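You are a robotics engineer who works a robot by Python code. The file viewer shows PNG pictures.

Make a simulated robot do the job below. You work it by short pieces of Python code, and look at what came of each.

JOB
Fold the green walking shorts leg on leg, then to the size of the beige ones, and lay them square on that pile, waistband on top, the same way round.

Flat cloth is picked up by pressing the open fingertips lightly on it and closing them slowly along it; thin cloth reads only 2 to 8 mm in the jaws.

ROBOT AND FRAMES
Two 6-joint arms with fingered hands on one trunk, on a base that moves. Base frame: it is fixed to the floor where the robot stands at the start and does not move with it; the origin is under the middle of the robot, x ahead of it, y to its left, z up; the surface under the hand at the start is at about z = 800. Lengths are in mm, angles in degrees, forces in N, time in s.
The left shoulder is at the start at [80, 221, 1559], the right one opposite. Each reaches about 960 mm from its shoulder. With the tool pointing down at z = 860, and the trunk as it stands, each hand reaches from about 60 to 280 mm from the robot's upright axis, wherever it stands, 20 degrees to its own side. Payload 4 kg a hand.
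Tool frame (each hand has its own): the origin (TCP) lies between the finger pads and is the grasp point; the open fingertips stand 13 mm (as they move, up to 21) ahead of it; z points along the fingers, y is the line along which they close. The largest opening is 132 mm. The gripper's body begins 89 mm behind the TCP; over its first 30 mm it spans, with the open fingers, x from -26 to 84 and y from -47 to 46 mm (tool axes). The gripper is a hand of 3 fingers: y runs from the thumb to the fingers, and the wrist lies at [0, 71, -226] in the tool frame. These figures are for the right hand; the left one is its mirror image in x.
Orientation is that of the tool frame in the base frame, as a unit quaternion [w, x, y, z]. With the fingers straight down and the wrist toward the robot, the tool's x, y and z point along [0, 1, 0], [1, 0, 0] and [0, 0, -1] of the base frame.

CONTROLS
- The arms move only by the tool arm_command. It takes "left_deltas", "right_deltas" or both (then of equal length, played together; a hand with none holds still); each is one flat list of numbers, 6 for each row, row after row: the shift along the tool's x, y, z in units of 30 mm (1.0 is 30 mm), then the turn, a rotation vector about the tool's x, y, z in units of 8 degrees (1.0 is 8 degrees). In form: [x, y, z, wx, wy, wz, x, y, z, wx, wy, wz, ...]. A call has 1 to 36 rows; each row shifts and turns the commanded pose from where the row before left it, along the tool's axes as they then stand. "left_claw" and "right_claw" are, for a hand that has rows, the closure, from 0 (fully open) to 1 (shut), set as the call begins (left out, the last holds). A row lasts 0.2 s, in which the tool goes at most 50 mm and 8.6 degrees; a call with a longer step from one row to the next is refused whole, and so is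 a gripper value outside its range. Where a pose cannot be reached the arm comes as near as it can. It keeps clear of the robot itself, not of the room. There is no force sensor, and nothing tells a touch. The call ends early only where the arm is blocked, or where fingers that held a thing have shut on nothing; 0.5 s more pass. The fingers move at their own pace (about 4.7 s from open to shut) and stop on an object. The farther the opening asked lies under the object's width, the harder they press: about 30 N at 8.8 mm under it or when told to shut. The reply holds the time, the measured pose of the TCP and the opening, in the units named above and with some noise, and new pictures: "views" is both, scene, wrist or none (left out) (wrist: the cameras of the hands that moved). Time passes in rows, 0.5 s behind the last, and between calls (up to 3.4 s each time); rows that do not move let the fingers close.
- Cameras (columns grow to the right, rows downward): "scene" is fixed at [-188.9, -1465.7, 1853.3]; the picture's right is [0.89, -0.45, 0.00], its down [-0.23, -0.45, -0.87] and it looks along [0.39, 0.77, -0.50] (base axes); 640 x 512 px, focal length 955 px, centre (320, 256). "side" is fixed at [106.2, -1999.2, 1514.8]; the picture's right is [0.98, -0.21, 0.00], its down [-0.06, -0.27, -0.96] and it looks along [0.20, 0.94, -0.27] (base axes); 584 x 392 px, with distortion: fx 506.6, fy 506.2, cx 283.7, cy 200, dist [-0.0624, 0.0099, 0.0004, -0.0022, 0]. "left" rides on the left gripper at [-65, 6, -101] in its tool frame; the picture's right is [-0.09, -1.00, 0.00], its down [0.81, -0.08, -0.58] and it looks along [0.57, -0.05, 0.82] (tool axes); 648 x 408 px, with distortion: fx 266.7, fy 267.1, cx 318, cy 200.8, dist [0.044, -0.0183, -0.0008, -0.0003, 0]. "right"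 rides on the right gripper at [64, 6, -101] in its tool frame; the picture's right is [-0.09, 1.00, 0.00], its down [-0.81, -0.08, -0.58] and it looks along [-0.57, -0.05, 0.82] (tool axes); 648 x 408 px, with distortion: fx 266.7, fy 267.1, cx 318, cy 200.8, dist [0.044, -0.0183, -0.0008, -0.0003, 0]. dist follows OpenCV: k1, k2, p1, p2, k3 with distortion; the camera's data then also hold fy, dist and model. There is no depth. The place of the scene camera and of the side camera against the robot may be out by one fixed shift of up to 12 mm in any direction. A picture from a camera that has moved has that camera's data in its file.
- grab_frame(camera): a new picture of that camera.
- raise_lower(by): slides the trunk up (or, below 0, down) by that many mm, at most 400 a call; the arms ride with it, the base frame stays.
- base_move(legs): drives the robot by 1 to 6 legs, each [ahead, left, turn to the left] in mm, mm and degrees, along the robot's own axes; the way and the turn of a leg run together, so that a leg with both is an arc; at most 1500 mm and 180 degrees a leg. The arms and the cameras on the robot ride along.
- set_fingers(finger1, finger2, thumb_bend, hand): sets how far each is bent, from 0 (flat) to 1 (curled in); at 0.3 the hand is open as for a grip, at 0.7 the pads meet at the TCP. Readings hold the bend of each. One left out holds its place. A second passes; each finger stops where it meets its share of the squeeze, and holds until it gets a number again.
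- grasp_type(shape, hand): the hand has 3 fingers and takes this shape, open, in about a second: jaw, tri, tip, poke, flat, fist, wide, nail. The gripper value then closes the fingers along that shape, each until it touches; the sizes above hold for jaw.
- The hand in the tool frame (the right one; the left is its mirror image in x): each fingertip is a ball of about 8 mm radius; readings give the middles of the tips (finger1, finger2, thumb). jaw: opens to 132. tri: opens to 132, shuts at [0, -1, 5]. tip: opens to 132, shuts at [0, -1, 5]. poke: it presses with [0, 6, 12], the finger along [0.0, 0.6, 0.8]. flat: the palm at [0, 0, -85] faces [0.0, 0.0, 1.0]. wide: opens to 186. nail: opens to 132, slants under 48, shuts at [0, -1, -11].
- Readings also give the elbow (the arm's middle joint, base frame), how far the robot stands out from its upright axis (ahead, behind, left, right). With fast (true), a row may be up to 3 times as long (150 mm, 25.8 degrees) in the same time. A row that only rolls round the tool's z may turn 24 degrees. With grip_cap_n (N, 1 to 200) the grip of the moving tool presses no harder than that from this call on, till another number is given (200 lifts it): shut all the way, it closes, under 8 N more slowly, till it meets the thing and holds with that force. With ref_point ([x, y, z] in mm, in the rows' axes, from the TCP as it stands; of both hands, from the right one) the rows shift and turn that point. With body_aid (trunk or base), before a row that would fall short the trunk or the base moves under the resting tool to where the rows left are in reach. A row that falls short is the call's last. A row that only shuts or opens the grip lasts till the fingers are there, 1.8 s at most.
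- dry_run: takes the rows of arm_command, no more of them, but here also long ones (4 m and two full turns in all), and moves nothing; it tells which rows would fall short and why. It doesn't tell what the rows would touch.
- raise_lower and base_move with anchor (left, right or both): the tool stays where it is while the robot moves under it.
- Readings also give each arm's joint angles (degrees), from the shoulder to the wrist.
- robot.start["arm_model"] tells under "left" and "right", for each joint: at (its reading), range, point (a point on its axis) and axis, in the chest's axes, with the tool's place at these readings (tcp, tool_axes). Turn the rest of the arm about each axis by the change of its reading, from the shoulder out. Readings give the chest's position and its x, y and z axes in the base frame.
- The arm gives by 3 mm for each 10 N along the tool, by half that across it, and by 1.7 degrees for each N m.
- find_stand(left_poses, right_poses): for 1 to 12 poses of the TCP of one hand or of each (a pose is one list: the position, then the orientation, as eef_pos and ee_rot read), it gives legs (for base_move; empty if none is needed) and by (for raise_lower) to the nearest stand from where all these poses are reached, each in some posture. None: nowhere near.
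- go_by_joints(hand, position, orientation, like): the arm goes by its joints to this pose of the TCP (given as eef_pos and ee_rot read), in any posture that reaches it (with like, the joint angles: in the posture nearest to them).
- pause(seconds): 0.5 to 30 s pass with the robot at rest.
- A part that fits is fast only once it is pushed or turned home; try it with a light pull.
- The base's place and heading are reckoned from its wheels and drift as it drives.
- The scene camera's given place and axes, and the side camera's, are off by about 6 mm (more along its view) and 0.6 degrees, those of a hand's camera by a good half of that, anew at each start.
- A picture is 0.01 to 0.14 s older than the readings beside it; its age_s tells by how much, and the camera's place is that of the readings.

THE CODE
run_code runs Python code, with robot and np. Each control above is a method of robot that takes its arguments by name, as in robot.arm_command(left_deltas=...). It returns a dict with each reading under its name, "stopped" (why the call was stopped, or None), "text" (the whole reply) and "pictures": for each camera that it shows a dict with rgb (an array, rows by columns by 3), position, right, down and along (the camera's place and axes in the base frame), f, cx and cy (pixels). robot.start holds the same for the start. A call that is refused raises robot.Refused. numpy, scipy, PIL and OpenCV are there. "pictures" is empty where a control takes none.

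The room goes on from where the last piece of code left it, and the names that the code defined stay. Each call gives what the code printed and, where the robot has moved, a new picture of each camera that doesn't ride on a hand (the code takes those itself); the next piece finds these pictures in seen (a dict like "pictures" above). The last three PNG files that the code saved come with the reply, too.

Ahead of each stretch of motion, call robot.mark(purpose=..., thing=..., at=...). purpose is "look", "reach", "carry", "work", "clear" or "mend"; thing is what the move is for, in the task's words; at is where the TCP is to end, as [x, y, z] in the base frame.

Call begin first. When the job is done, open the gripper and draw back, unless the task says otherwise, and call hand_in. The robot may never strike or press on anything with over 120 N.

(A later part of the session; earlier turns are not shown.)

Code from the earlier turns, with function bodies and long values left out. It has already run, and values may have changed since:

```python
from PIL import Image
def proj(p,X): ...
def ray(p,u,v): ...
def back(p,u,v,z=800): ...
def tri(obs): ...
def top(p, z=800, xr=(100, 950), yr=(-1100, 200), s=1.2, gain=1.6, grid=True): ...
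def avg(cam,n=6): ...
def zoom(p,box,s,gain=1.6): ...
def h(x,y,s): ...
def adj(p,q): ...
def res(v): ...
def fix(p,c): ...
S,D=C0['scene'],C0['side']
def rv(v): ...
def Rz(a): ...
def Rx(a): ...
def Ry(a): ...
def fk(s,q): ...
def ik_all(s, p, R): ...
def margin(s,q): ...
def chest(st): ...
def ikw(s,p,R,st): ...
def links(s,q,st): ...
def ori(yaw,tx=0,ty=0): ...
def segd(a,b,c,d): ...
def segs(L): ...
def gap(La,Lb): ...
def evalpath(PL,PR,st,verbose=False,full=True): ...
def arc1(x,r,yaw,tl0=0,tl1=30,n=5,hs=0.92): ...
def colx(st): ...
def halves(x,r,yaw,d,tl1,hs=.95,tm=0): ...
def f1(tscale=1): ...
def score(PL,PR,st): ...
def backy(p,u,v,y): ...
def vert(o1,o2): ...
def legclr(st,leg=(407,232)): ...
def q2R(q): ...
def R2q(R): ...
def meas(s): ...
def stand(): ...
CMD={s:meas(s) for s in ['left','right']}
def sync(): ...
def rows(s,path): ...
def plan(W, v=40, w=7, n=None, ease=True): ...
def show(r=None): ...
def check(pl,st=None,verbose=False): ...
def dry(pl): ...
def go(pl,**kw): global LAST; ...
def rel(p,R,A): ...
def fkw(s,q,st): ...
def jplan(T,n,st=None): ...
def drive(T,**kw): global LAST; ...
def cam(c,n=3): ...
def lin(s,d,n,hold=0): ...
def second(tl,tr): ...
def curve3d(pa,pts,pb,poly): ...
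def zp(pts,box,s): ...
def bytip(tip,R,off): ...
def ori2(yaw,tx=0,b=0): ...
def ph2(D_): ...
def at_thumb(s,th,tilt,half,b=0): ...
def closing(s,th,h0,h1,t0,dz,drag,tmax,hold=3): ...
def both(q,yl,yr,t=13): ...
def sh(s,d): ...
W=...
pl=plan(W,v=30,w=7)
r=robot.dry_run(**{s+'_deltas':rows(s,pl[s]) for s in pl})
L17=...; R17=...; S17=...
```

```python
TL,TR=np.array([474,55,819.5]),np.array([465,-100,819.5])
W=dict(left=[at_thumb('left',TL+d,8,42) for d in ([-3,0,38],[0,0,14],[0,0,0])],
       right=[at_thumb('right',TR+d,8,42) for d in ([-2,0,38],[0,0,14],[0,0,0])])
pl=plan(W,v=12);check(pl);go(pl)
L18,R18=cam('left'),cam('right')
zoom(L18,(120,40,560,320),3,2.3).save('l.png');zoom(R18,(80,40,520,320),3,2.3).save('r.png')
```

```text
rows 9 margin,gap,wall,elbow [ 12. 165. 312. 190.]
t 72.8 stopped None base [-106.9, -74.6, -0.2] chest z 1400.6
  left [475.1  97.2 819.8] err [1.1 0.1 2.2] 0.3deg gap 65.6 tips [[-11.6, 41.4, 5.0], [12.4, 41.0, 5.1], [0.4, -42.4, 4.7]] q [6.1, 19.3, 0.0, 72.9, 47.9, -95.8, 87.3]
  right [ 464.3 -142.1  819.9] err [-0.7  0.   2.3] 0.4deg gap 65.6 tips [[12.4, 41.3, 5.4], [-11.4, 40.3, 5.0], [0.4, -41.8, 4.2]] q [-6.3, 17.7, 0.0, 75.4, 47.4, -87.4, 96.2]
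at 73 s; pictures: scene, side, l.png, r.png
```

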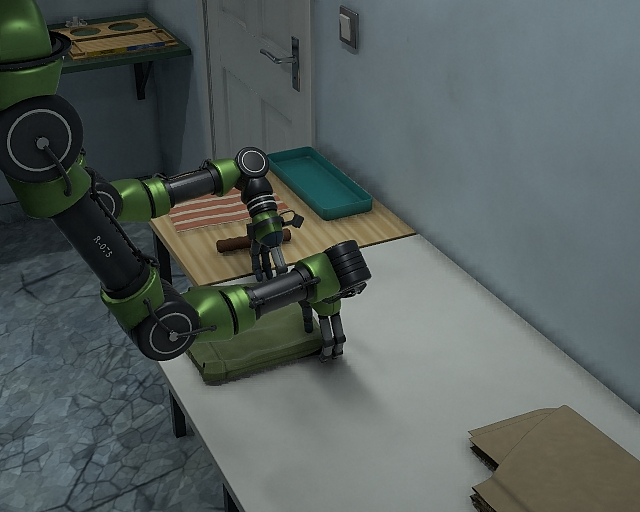

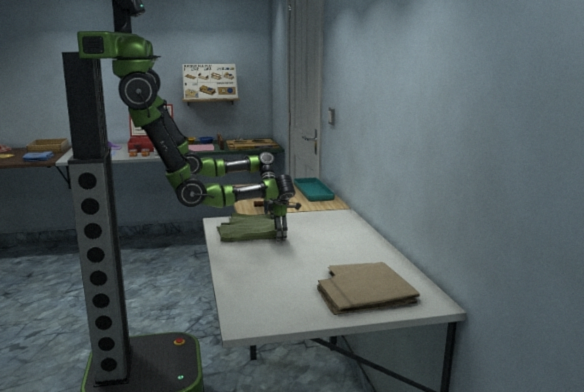

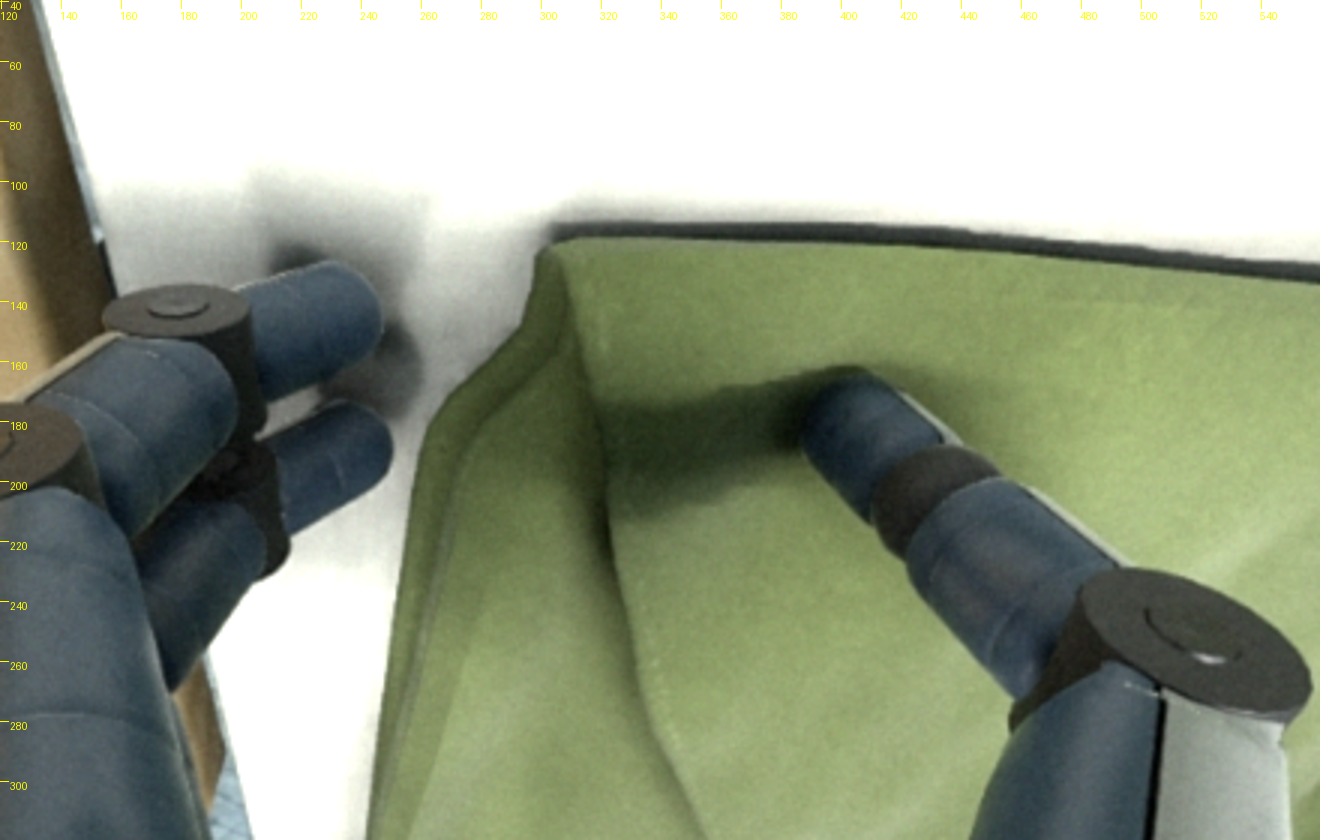

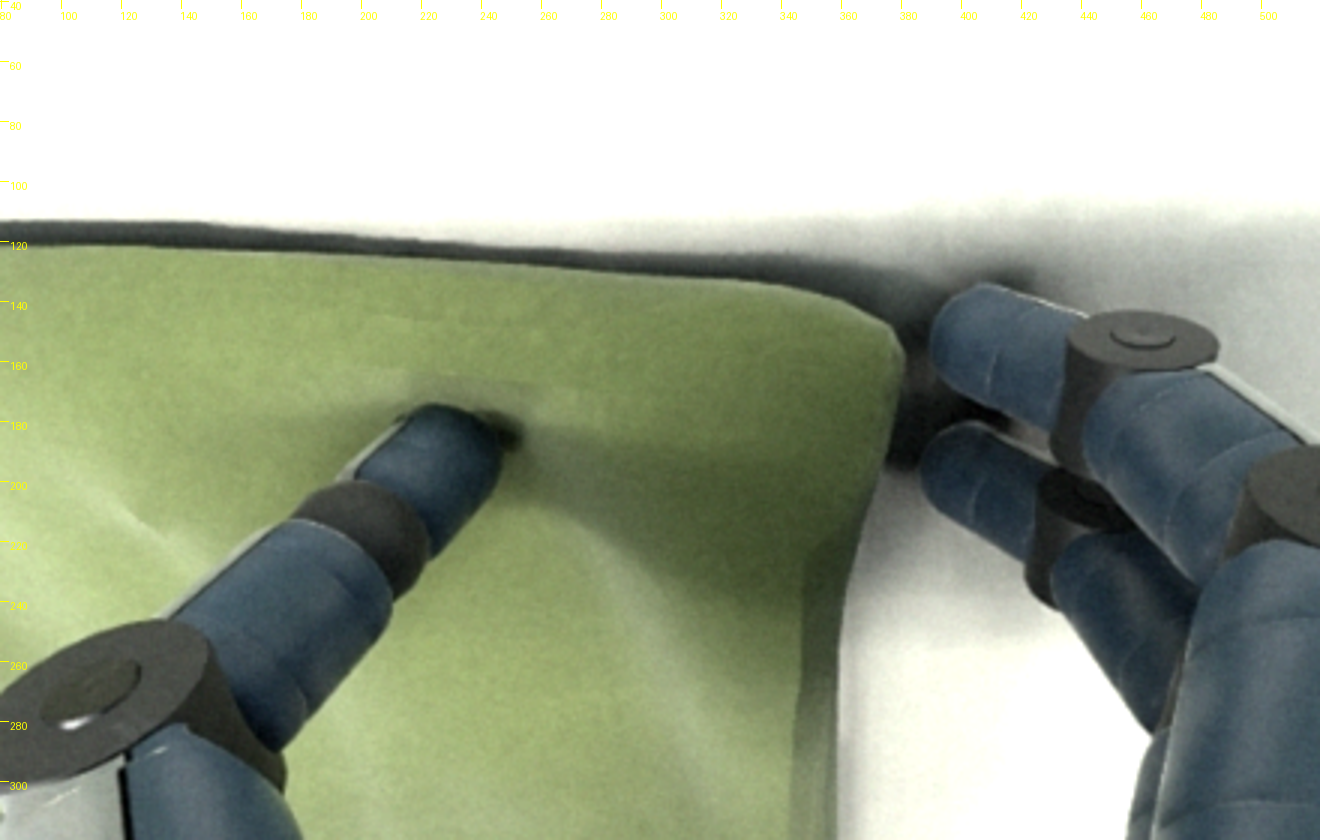

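```python
robot.mark(purpose='reach',thing='pinch the folded green shorts at both ends of the fold',at=[474,70,819])
pl=dict(left=closing('left',TL,42,14,8,11.5,2,24),right=closing('right',TR,42,14,8,11.5,2,24))
check(pl);go(pl,left_claw=1,right_claw=1)
L19,R19=cam('left'),cam('right');S19=cam('scene',4)
zoom(L19,(120,40,560,320),3,2.3).save('l.png');zoom(R19,(80,40,520,320),3,2.3).save('r.png');zoom(S19,(140,250,400,400),5).save('a.png')
```

```text
rows 13 margin,gap,wall,elbow [ 19. 138. 312. 194.]
t 76.0 stopped None base [-106.8, -74.6, -0.2] chest z 1400.4
  left [474.5  71.9 818.4] err [0.5 0.5 0.9] 0.3deg gap 8.8 tips [[-12.1, 7.6, 4.2], [12.2, 10.8, 3.5], [-0.7, -10.8, 1.9]] q [9.4, 20.8, 0.0, 64.5, 63.0, -96.2, 81.4]
  right [ 464.5 -116.8  818.3] err [-0.5 -0.4  0.8] 0.0deg gap 12.8 tips [[12.1, 11.3, 5.5], [-11.4, 6.1, 7.2], [0.6, -26.0, 5.5]] q [-2.8, 18.0, 0.0, 68.5, 64.1, -86.0, 88.0]
at 77 s; pictures: scene, side, l.png, r.png, a.png
```

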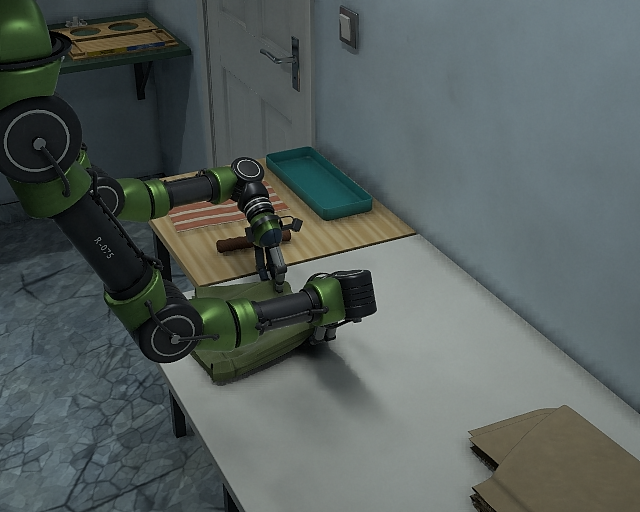

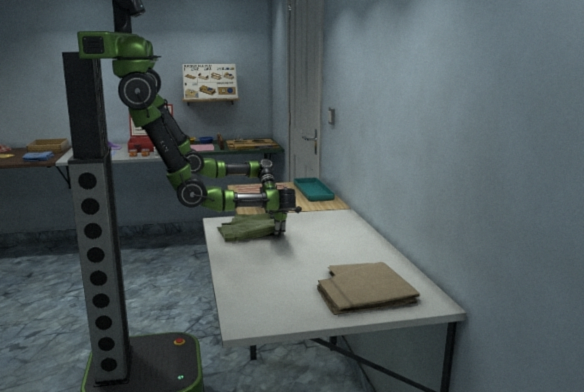

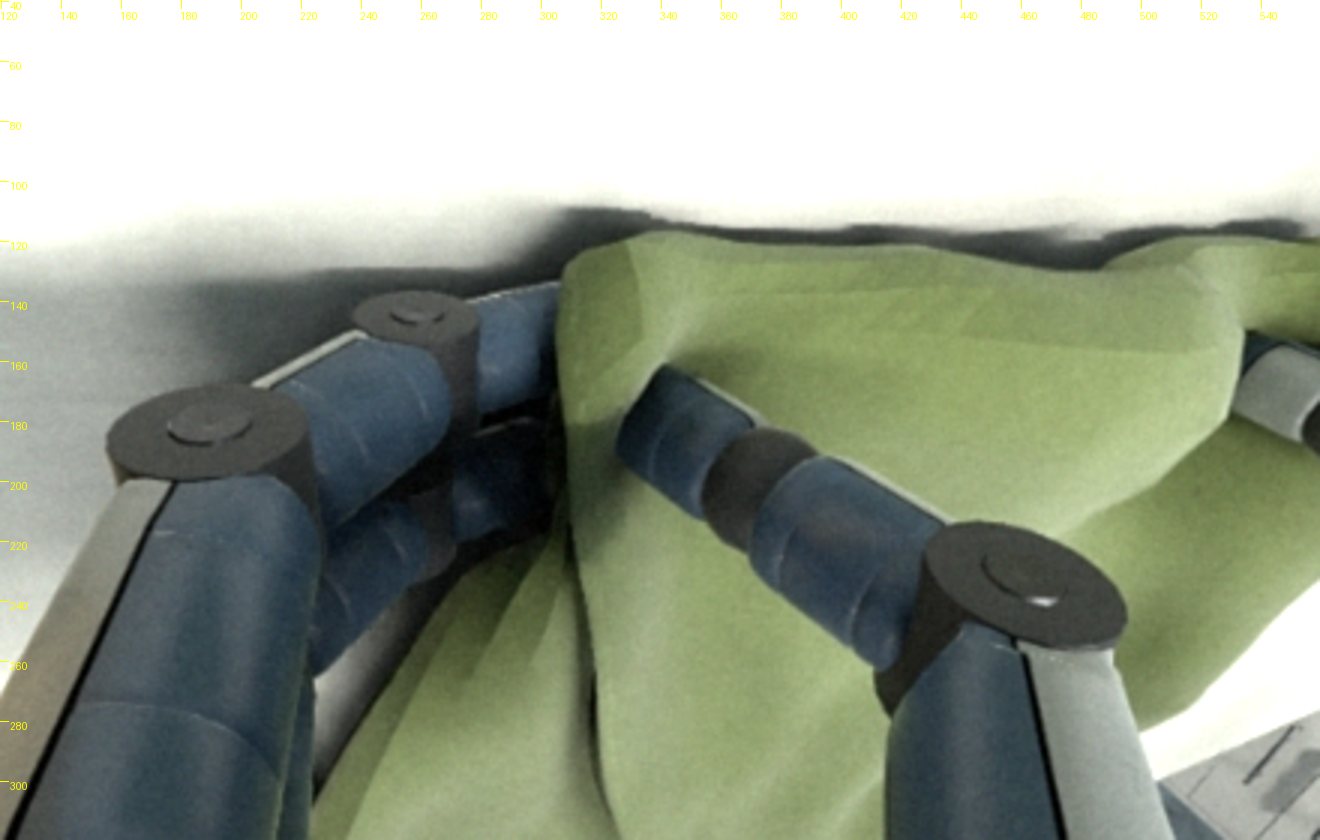

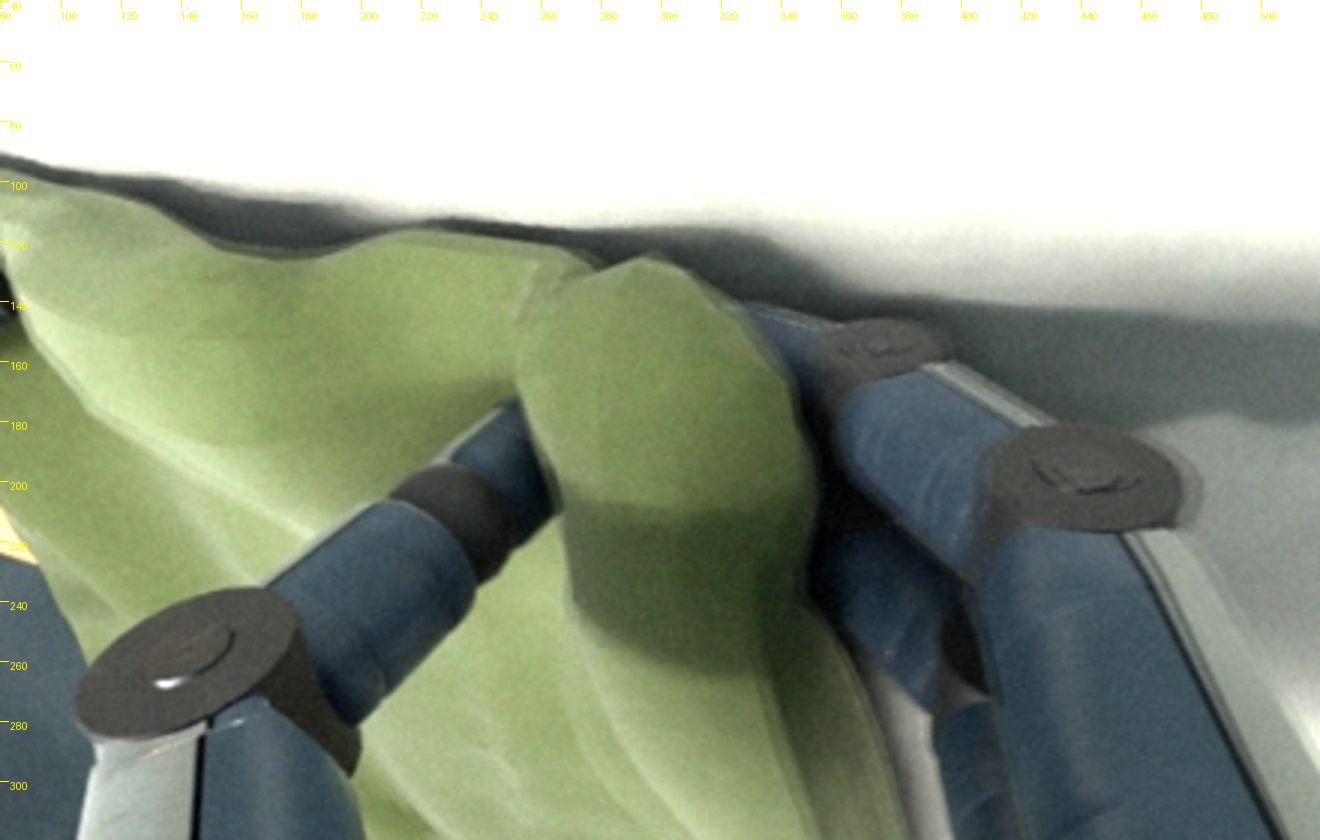

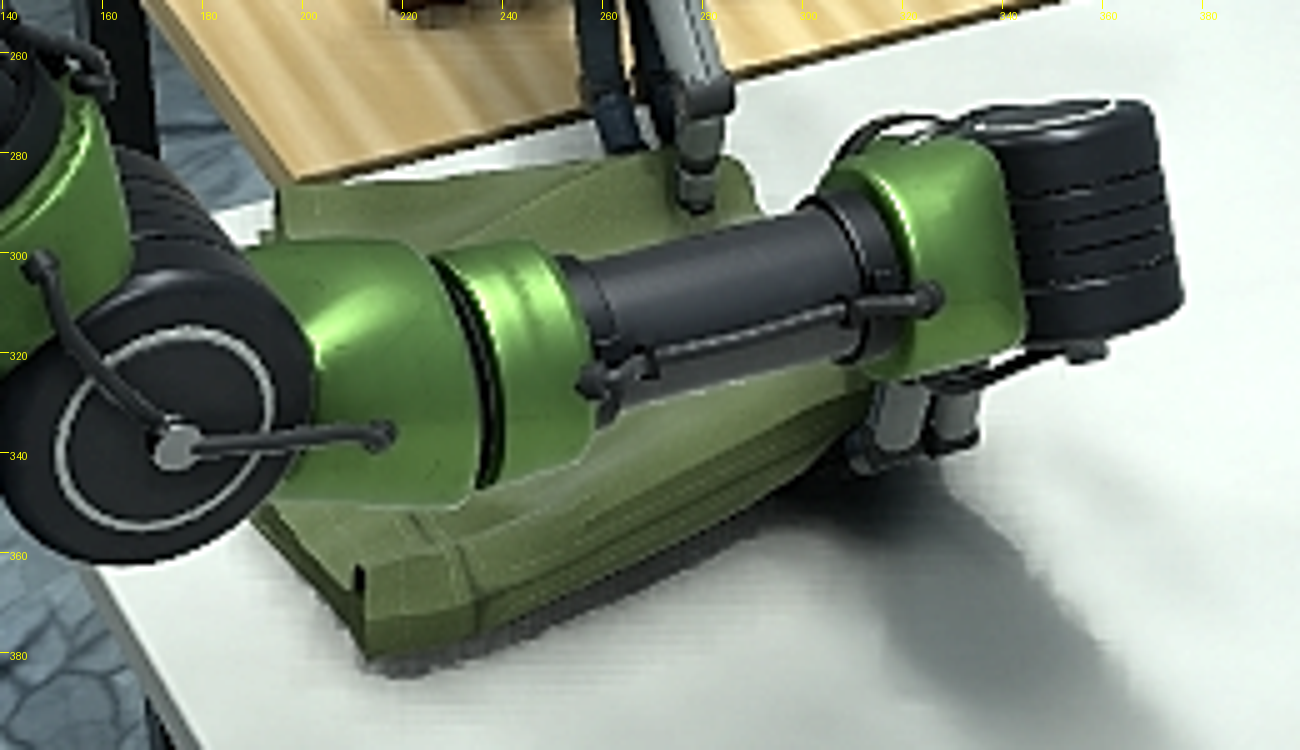

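```python
G={s:CMD[s] for s in ['left','right']}
MID=np.array([469.5,-22.5,821.])       # midpoint of the two thumb tips at the pinch
def rigid(mid,b,yaw=0):
    M=Rz(yaw)@Ry(-b)
    def one(s):
        off=G[s][0]-MID
        # pitch each hand about its own thumb line, keep the hands' spacing
        base=np.array([off[0],off[1],0]);return (np.array(mid,float)+Rz(yaw)@(base+Ry(-b)@np.array([0,0,off[2]])),M@G[s][1])
    return one('left'),one('right')
def rpath(q,yaw=0):
    o=[rigid(m,b,yaw) for m,b in q];return dict(left=[a for a,_ in o],right=[b for _,b in o])
lift=[((466,-22.5,850),6),((440,-22.5,930),26),((385,-22.5,1020),44),((350,-22.5,1080),52)]
Wl=rpath(lift);evalpath(Wl['left'],Wl['right'],stand(),verbose=True)
lay=[((545,-640,1080),52),((600,-638,1000),40),((690,-634,900),18),((733,-632,845),0)]
Wd=rpath(lay,5);evalpath(Wd['left'],Wd['right'],(100,-739,4.8,1403),verbose=True)
robot.mark(purpose='carry',thing='folded green shorts onto the beige pile',at=[735,-538,842])
pl=plan(rpath(lift[:2]),v=18);check(pl);go(pl)
L20,R20=cam('left'),cam('right');S20=cam('scene',4);D20=cam('side',6)
zoom(L20,(0,0,648,408),2,2).save('l.png');zoom(R20,(0,0,648,408),2,2).save('r.png')
a=zoom(S20,(140,220,400,400),5);b=zoom(D20,(200,170,330,260),10);im=Image.new('RGB',(1300,1800));im.paste(a,(0,0));im.paste(b,(0,900));im.save('a.png')
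```

```text
[471.  71. 846.] [ 10.  16.  74.  64. -97.  81.] [ 462. -116.  846.] [ -3.  14.  78.  64. -86.  88.] m 18 gap 138 wall 325 elbow 184
[446.  71. 927.] [ 12.   4. 102.  67. -96.  76.] [ 437. -116.  927.] [ -4.   1. 104.  63. -83.  82.] m 19 gap 138 wall 386 elbow 165
[ 392.   71. 1017.] [ 16.  -9. 125.  72. -95.  69.] [ 383. -116. 1017.] [ -5. -11. 127.  63. -79.  76.] m 20 gap 138 wall 474 elbow 162
[ 357.   71. 1078.] [ 19. -14. 137.  75. -97.  68.] [ 348. -116. 1078.] [ -6. -17. 139.  62. -78.  75.] m 8 gap 138 wall 524 elbow 165
[ 544. -546. 1078.] [ 21. -14. 137.  77. -98.  68.] [ 551. -734. 1078.] [ -8. -17. 140.  61. -76.  75.] m 7 gap 138 wall 326 elbow 165
[ 599. -544.  997.] [ 15.  -5. 120.  71. -96.  71.] [ 606. -732.  997.] [ -5.  -8. 122.  62. -79.  78.] m 19 gap 138 wall 249 elbow 162
[ 687. -540.  897.] [ 10.  14.  84.  66. -95.  78.] [ 695. -728.  897.] [ -3.  12.  87.  64. -84.  84.] m 20 gap 138 wall 118 elbow 180
[ 729. -538.  841.] [  8.  33.  47.  63. -93.  78.] [ 737. -726.  841.] [ -2.  30.  53.  64. -85.  85.] m 22 gap 138 wall 45 elbow 234
rows 9 margin,gap,wall,elbow [ 18. 138. 314. 165.]
t 80.4 stopped None base [-106.9, -74.6, -0.2] chest z 1400.4
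  left [445.7  71.5 927.8] err [-0.4  0.1  1. ] 0.2deg gap 8.8 tips [[-12.1, 7.6, 4.2], [12.2, 10.8, 3.5], [-0.4, -10.4, 1.9]] q [11.9, 3.8, 0.0, 102.5, 67.6, -95.9, 76.5]
  right [ 436.1 -115.9  927.8] err [-1.   0.5  1. ] 0.2deg gap 11.2 tips [[12.6, -0.7, 2.9], [-11.8, -0.2, 5.5], [0.1, -21.8, 2.8]] q [-3.7, 1.2, 0.0, 105.5, 62.9, -82.6, 83.1]
at 80 s; pictures: scene, side, l.png, r.png, a.png
```

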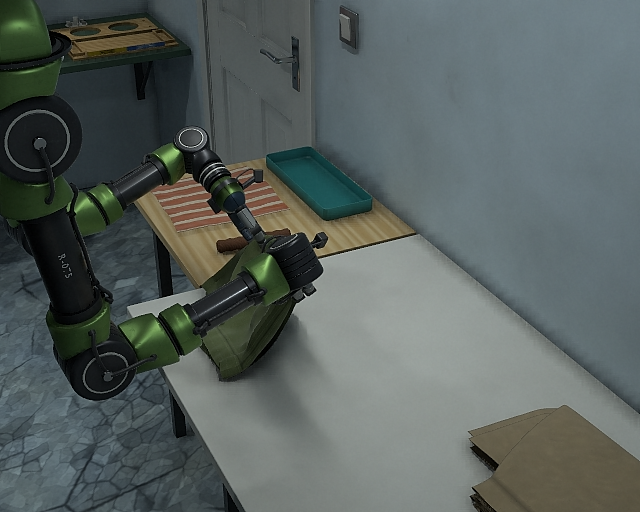

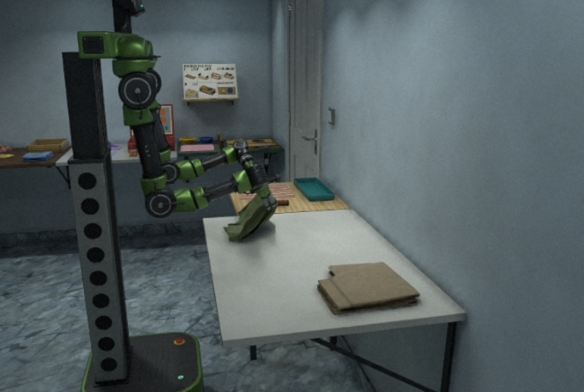

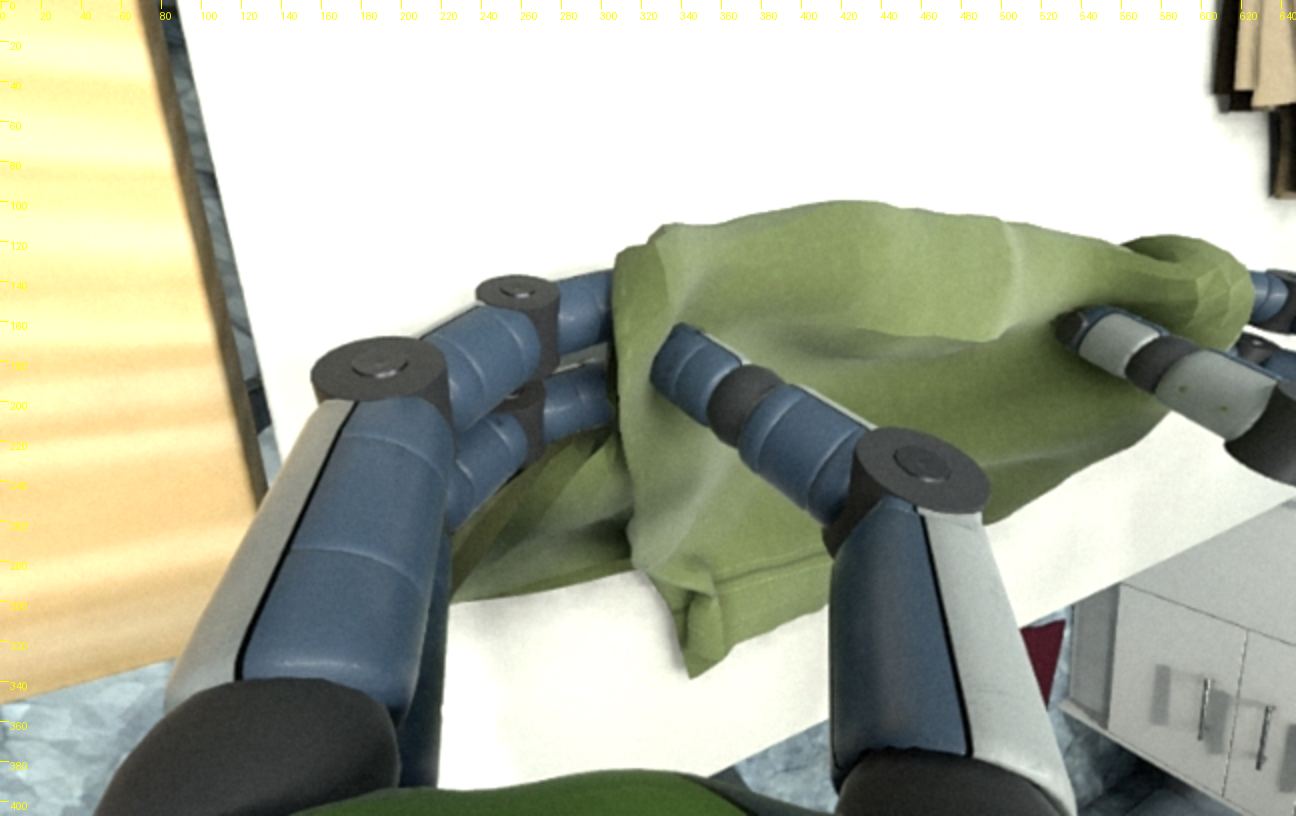

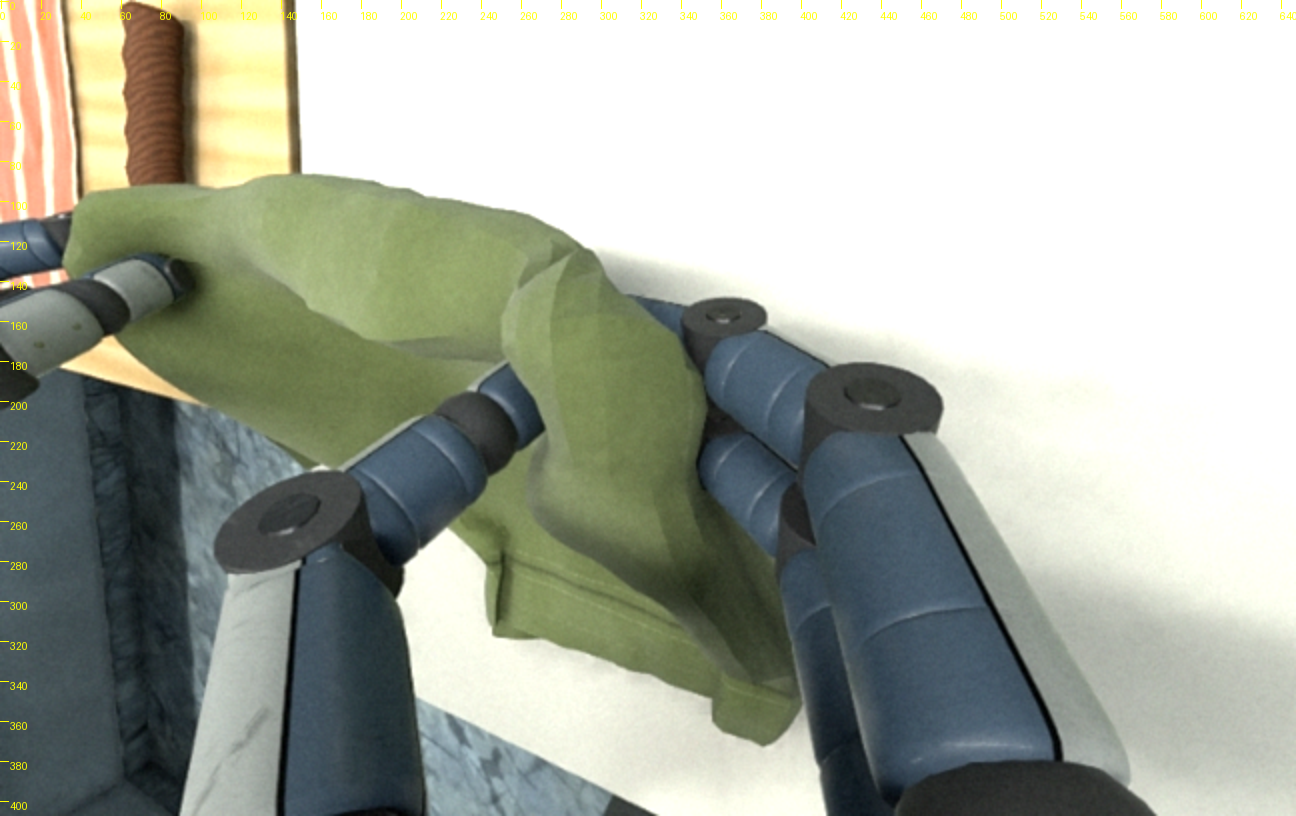

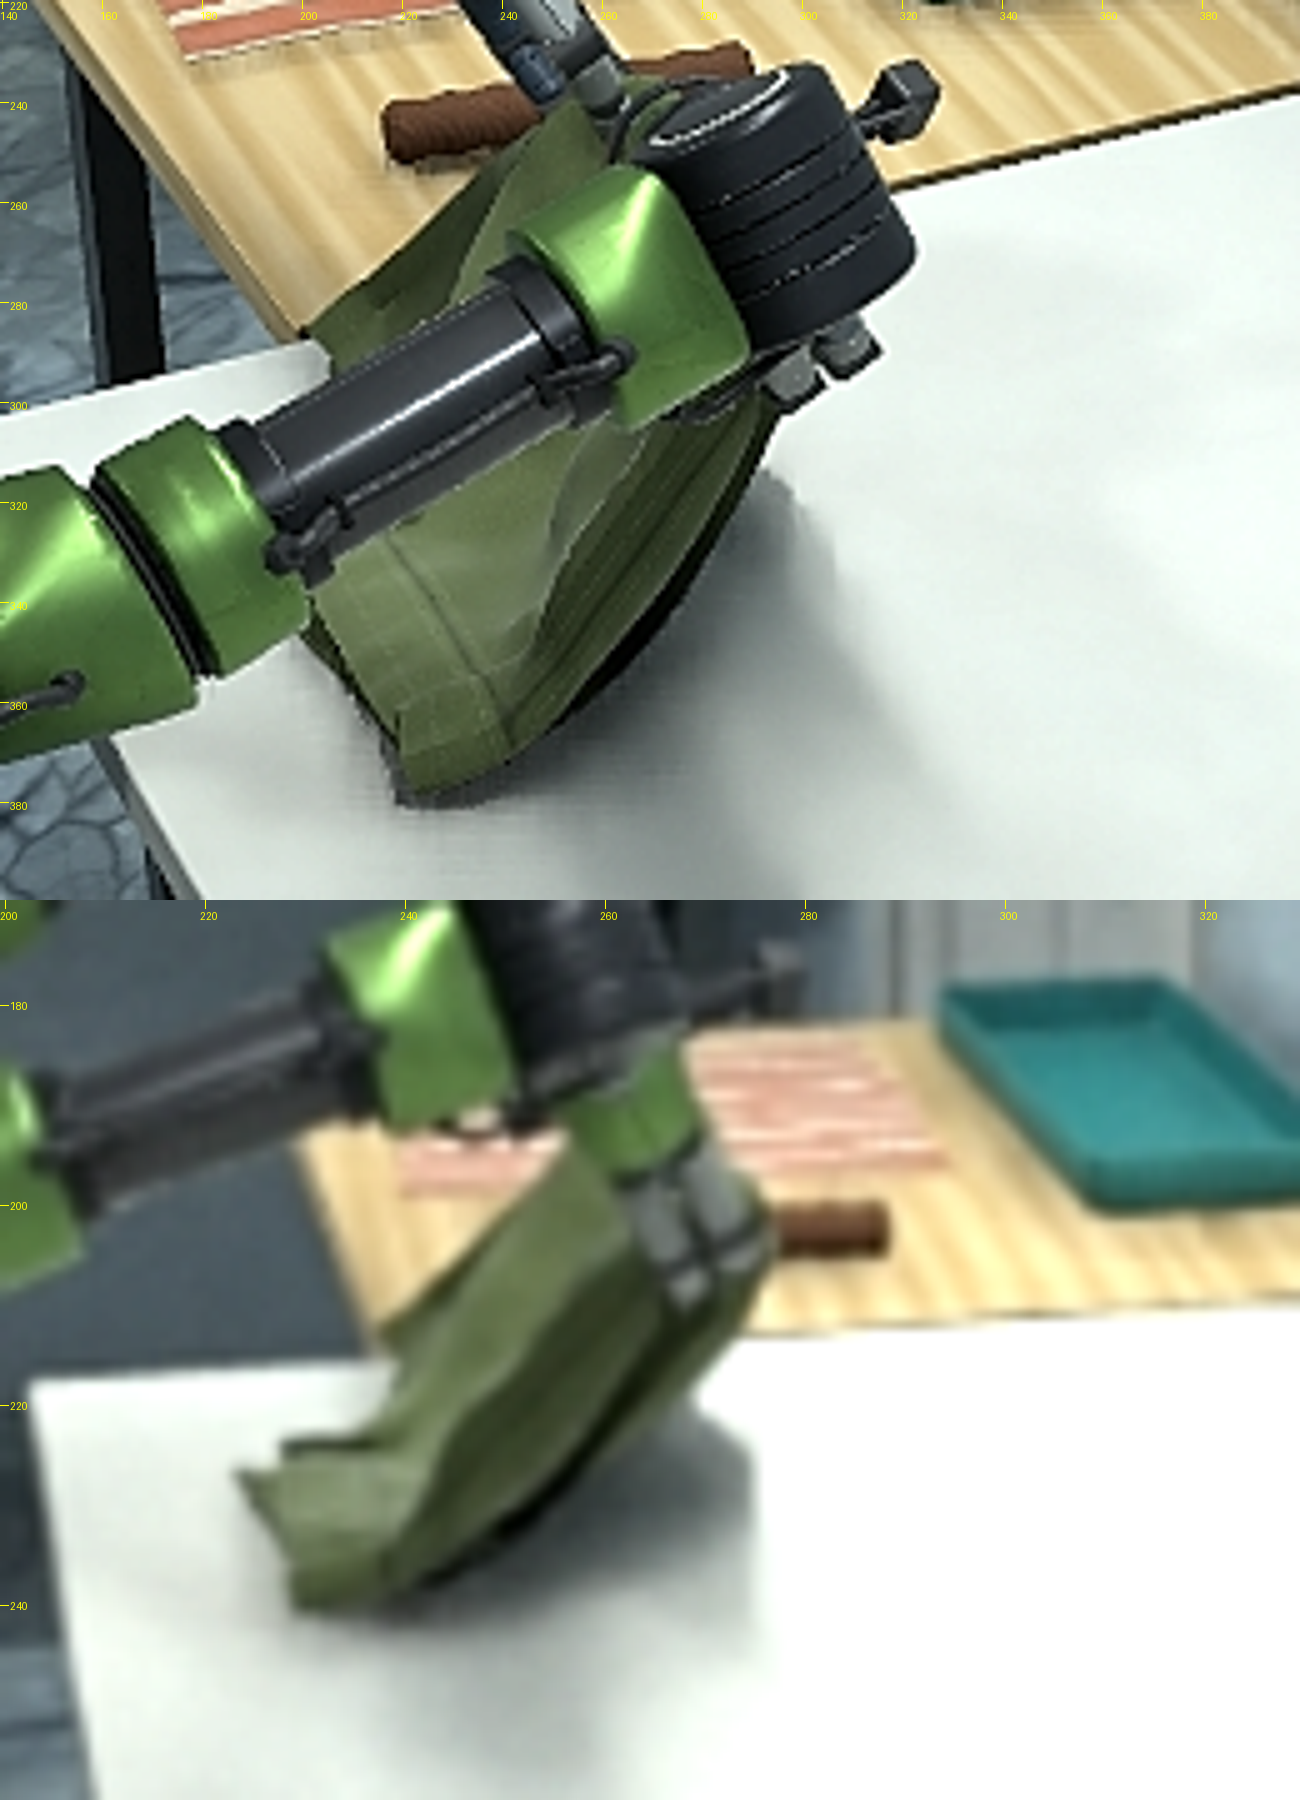

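```python
pl=plan(rpath([((415,-22.5,1000),36),((400,-22.5,1066),42)]),v=22);check(pl);go(pl)
L21,R21=cam('left'),cam('right');S21=cam('scene',4);D21=cam('side',6)
zoom(L21,(0,0,648,408),2,2).save('l.png');zoom(R21,(0,0,648,408),2,2).save('r.png')
a=zoom(S21,(120,170,380,400),4);b=zoom(D21,(200,150,330,260),8);im=Image.new('RGB',(1040,1800));im.paste(a,(0,0));im.paste(b,(0,920));im.save('a.png')
```

```text
rows 9 margin,gap,wall,elbow [ 17. 138. 390. 162.]
t 82.7 stopped None base [-106.8, -74.6, -0.2] chest z 1400.4
  left [ 406.5   71.4 1064.2] err [-0.4 -0.   0.8] 0.1deg gap 8.8 tips [[-12.1, 7.6, 4.2], [12.2, 10.8, 3.5], [-0.4, -10.4, 1.9]] q [14.8, -1.7, 0.0, 128.1, 72.7, -98.4, 80.6]
  right [ 397.  -116.1 1063.7] err [-0.9  0.3  0.3] 0.3deg gap 11.2 tips [[12.6, -0.7, 2.9], [-11.8, -0.2, 5.5], [0.1, -21.8, 2.8]] q [-4.6, -4.5, 0.0, 131.0, 61.2, -84.4, 86.9]
at 85 s; pictures: scene, side, l.png, r.png, a.png
```

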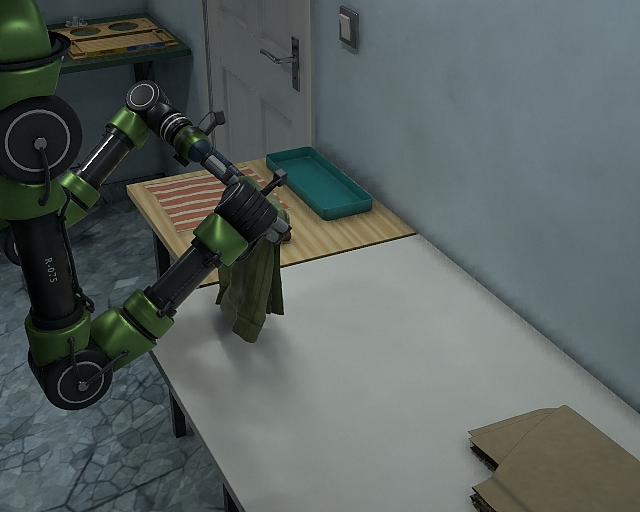

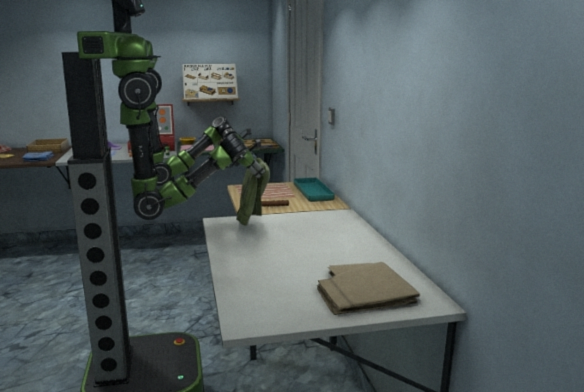

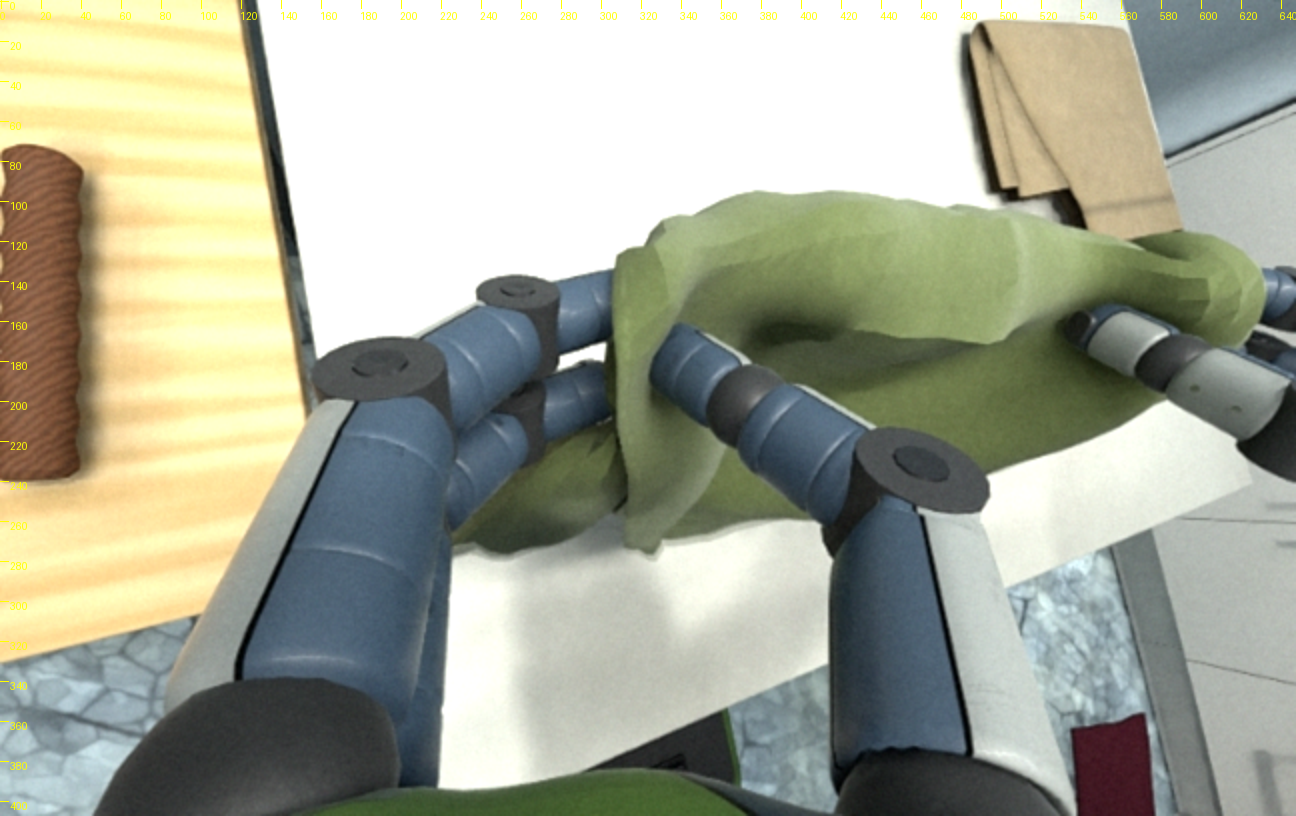

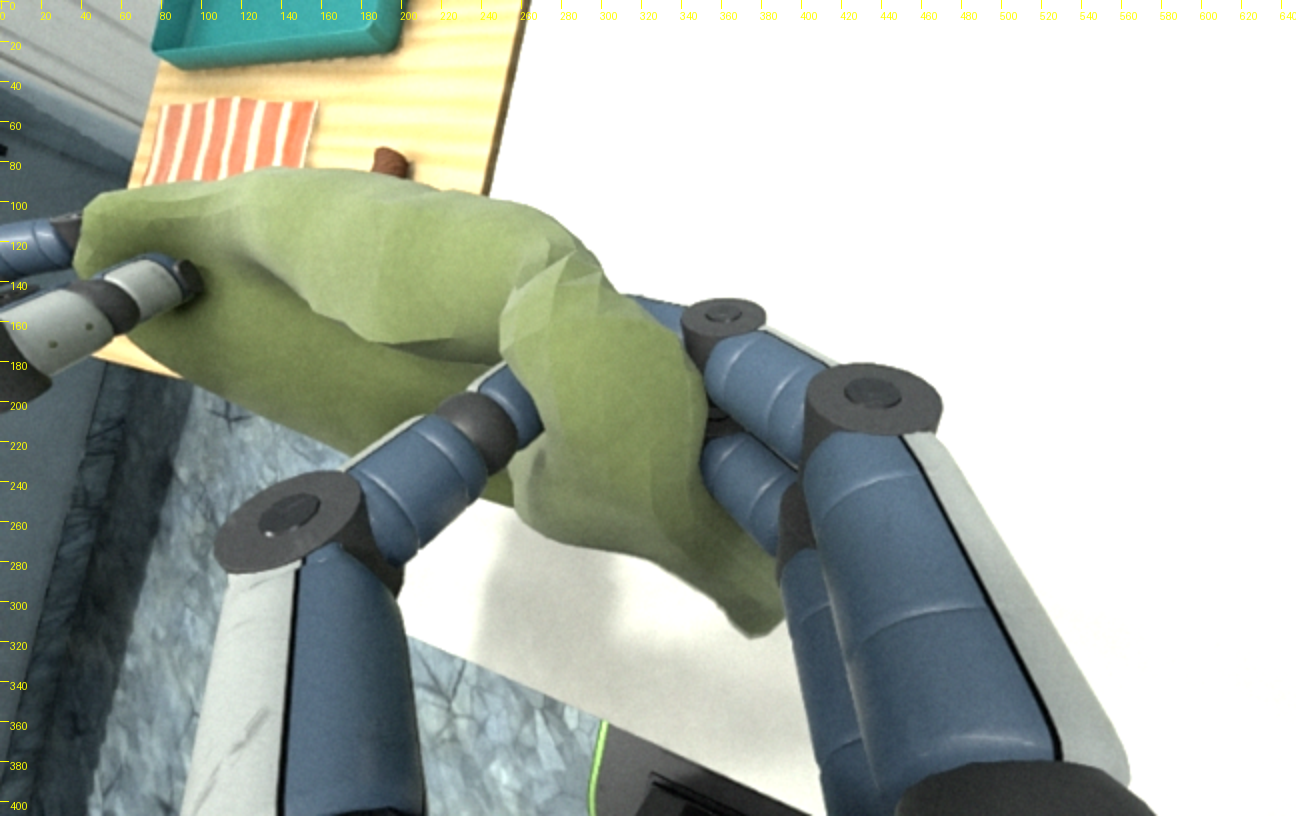

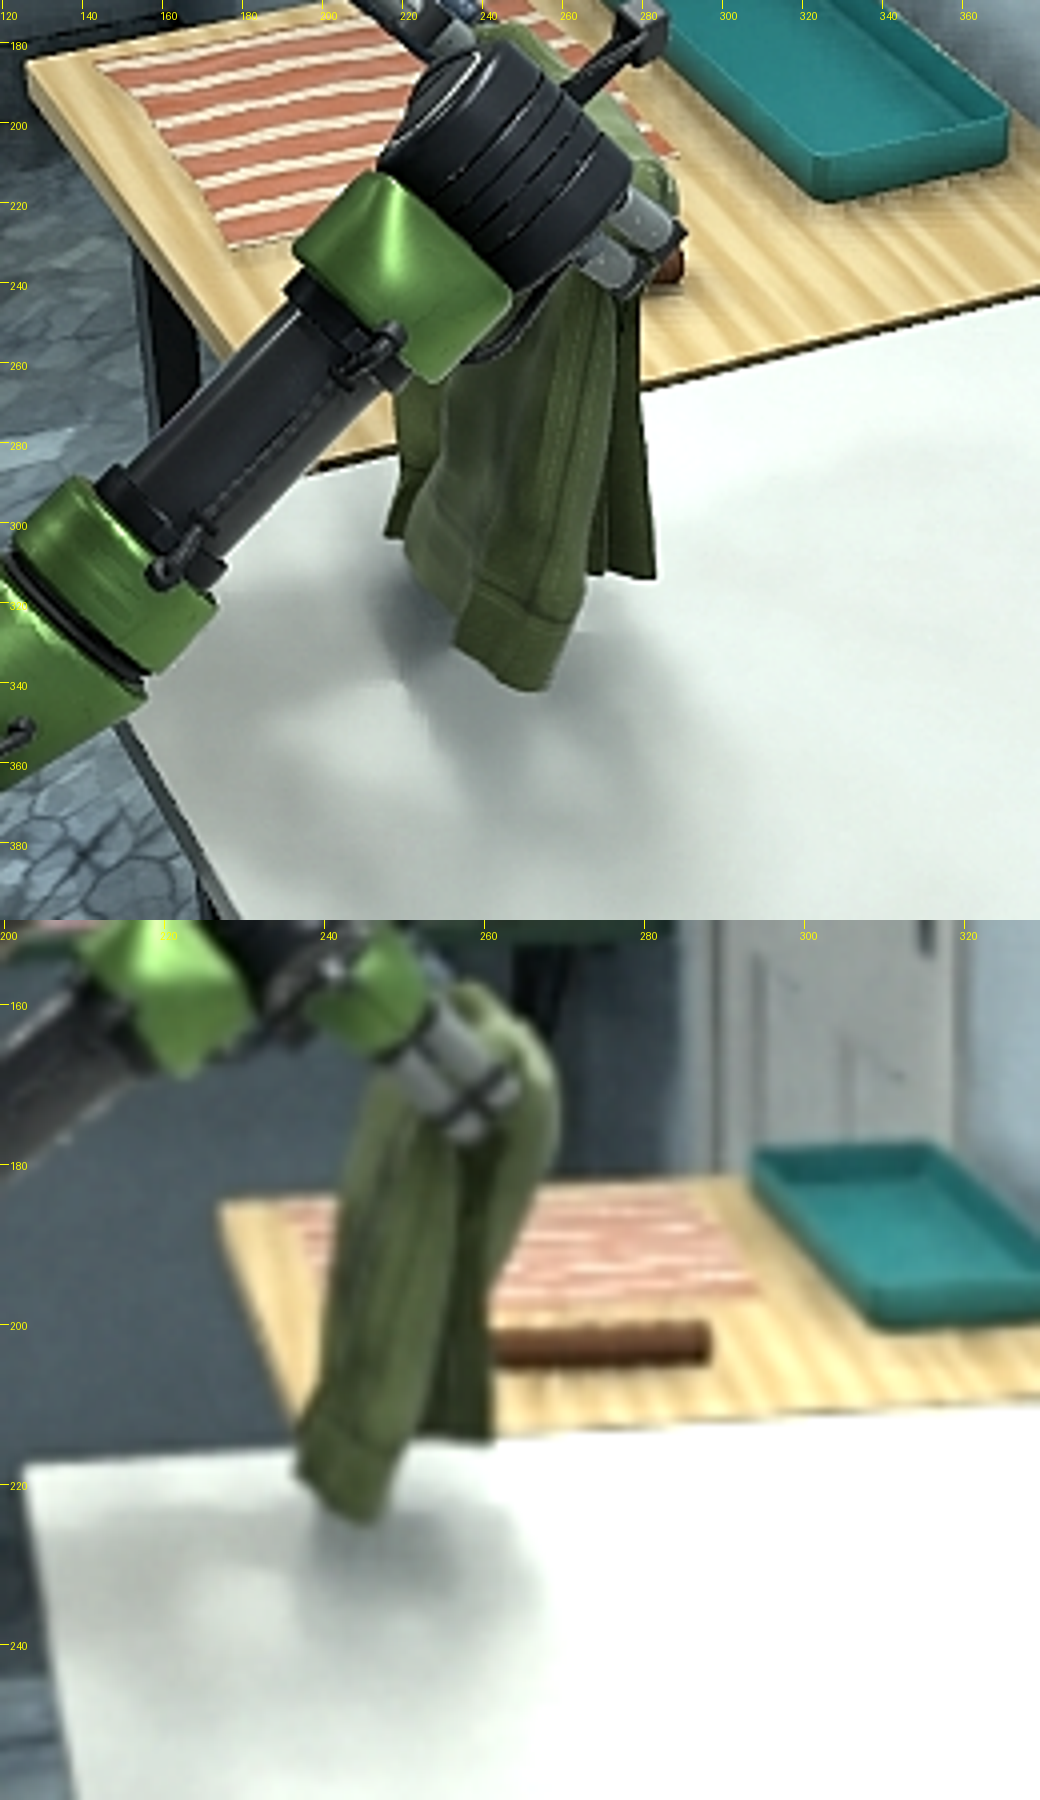

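```python
show()
S22=cam('scene',4);D22=cam('side',6)
print('waist bottom',tri([(S21,252,342),(D21,245,225),(R21,376,318)]))
print('waist corner near',tri([(S21,233,331),(D21,236,218)]))
print('lower leg bottom',tri([(S21,283,314),(D21,261,215)]),'upper leg',tri([(S21,270,313),(D21,255,214)]))
print('left waist',tri([(S21,222,306),(L21,327,277)]))
print('floor check: base corner at side cam',proj(D,[[390,-1030,0],[-190,-1030,0]]))
a=zoom(S22,(120,170,380,400),4);b=zoom(D22,(200,150,330,260),8);im=Image.new('RGB',(1040,1800));im.paste(a,(0,0));im.paste(b,(0,920));im.save('a.png')
print('red mat',[back(L21,u,v,0).round() for u,v in [(536,365),(572,357)]])
```

```text
t 82.7 stopped None base [-106.8, -74.6, -0.2] chest z 1400.4
  left [ 406.5   71.4 1064.2] err [-0.4 -0.   0.8] 0.1deg gap 8.8 tips [[-12.1, 7.6, 4.2], [12.2, 10.8, 3.5], [-0.4, -10.4, 1.9]] q [14.8, -1.7, 0.0, 128.1, 72.7, -98.4, 80.6]
  right [ 397.  -116.1 1063.7] err [-0.9  0.3  0.3] 0.3deg gap 11.2 tips [[12.6, -0.7, 2.9], [-11.8, -0.2, 5.5], [0.1, -21.8, 2.8]] q [-4.6, -4.5, 0.0, 131.0, 61.2, -84.4, 86.9]
waist bottom (array([ 320.91460244, -141.90792431,  868.38602172]), [np.float64(12.49786199614622), np.float64(15.301733610164582), np.float64(27.41005246646172)])
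waist corner near (array([ 301.11975003, -136.26645656,  891.03680793]), [np.float64(0.9321146672497007), np.float64(0.9321146672495052)])
lower leg bottom (array([ 399.90184701, -133.80713702,  896.07827092]), [np.float64(0.3960451624915084), np.float64(0.3960451624915003)]) upper leg (array([ 377.98947933, -124.45934446,  898.93188953]), [np.float64(0.04029521395800091), np.float64(0.040295213958013644)])
left waist (array([323.95226299,  -4.64610809, 860.59310367]), [np.float64(5.139962300710892), np.float64(5.139962300710828)])
floor check: base corner at side cam [[312.91500932 608.95251439]
 [100.83428772 652.50041808]]
red mat [array([ -755., -1555.,     0.]), array([ -841., -1909.,     0.])]
at 85 s; pictures: a.png
```

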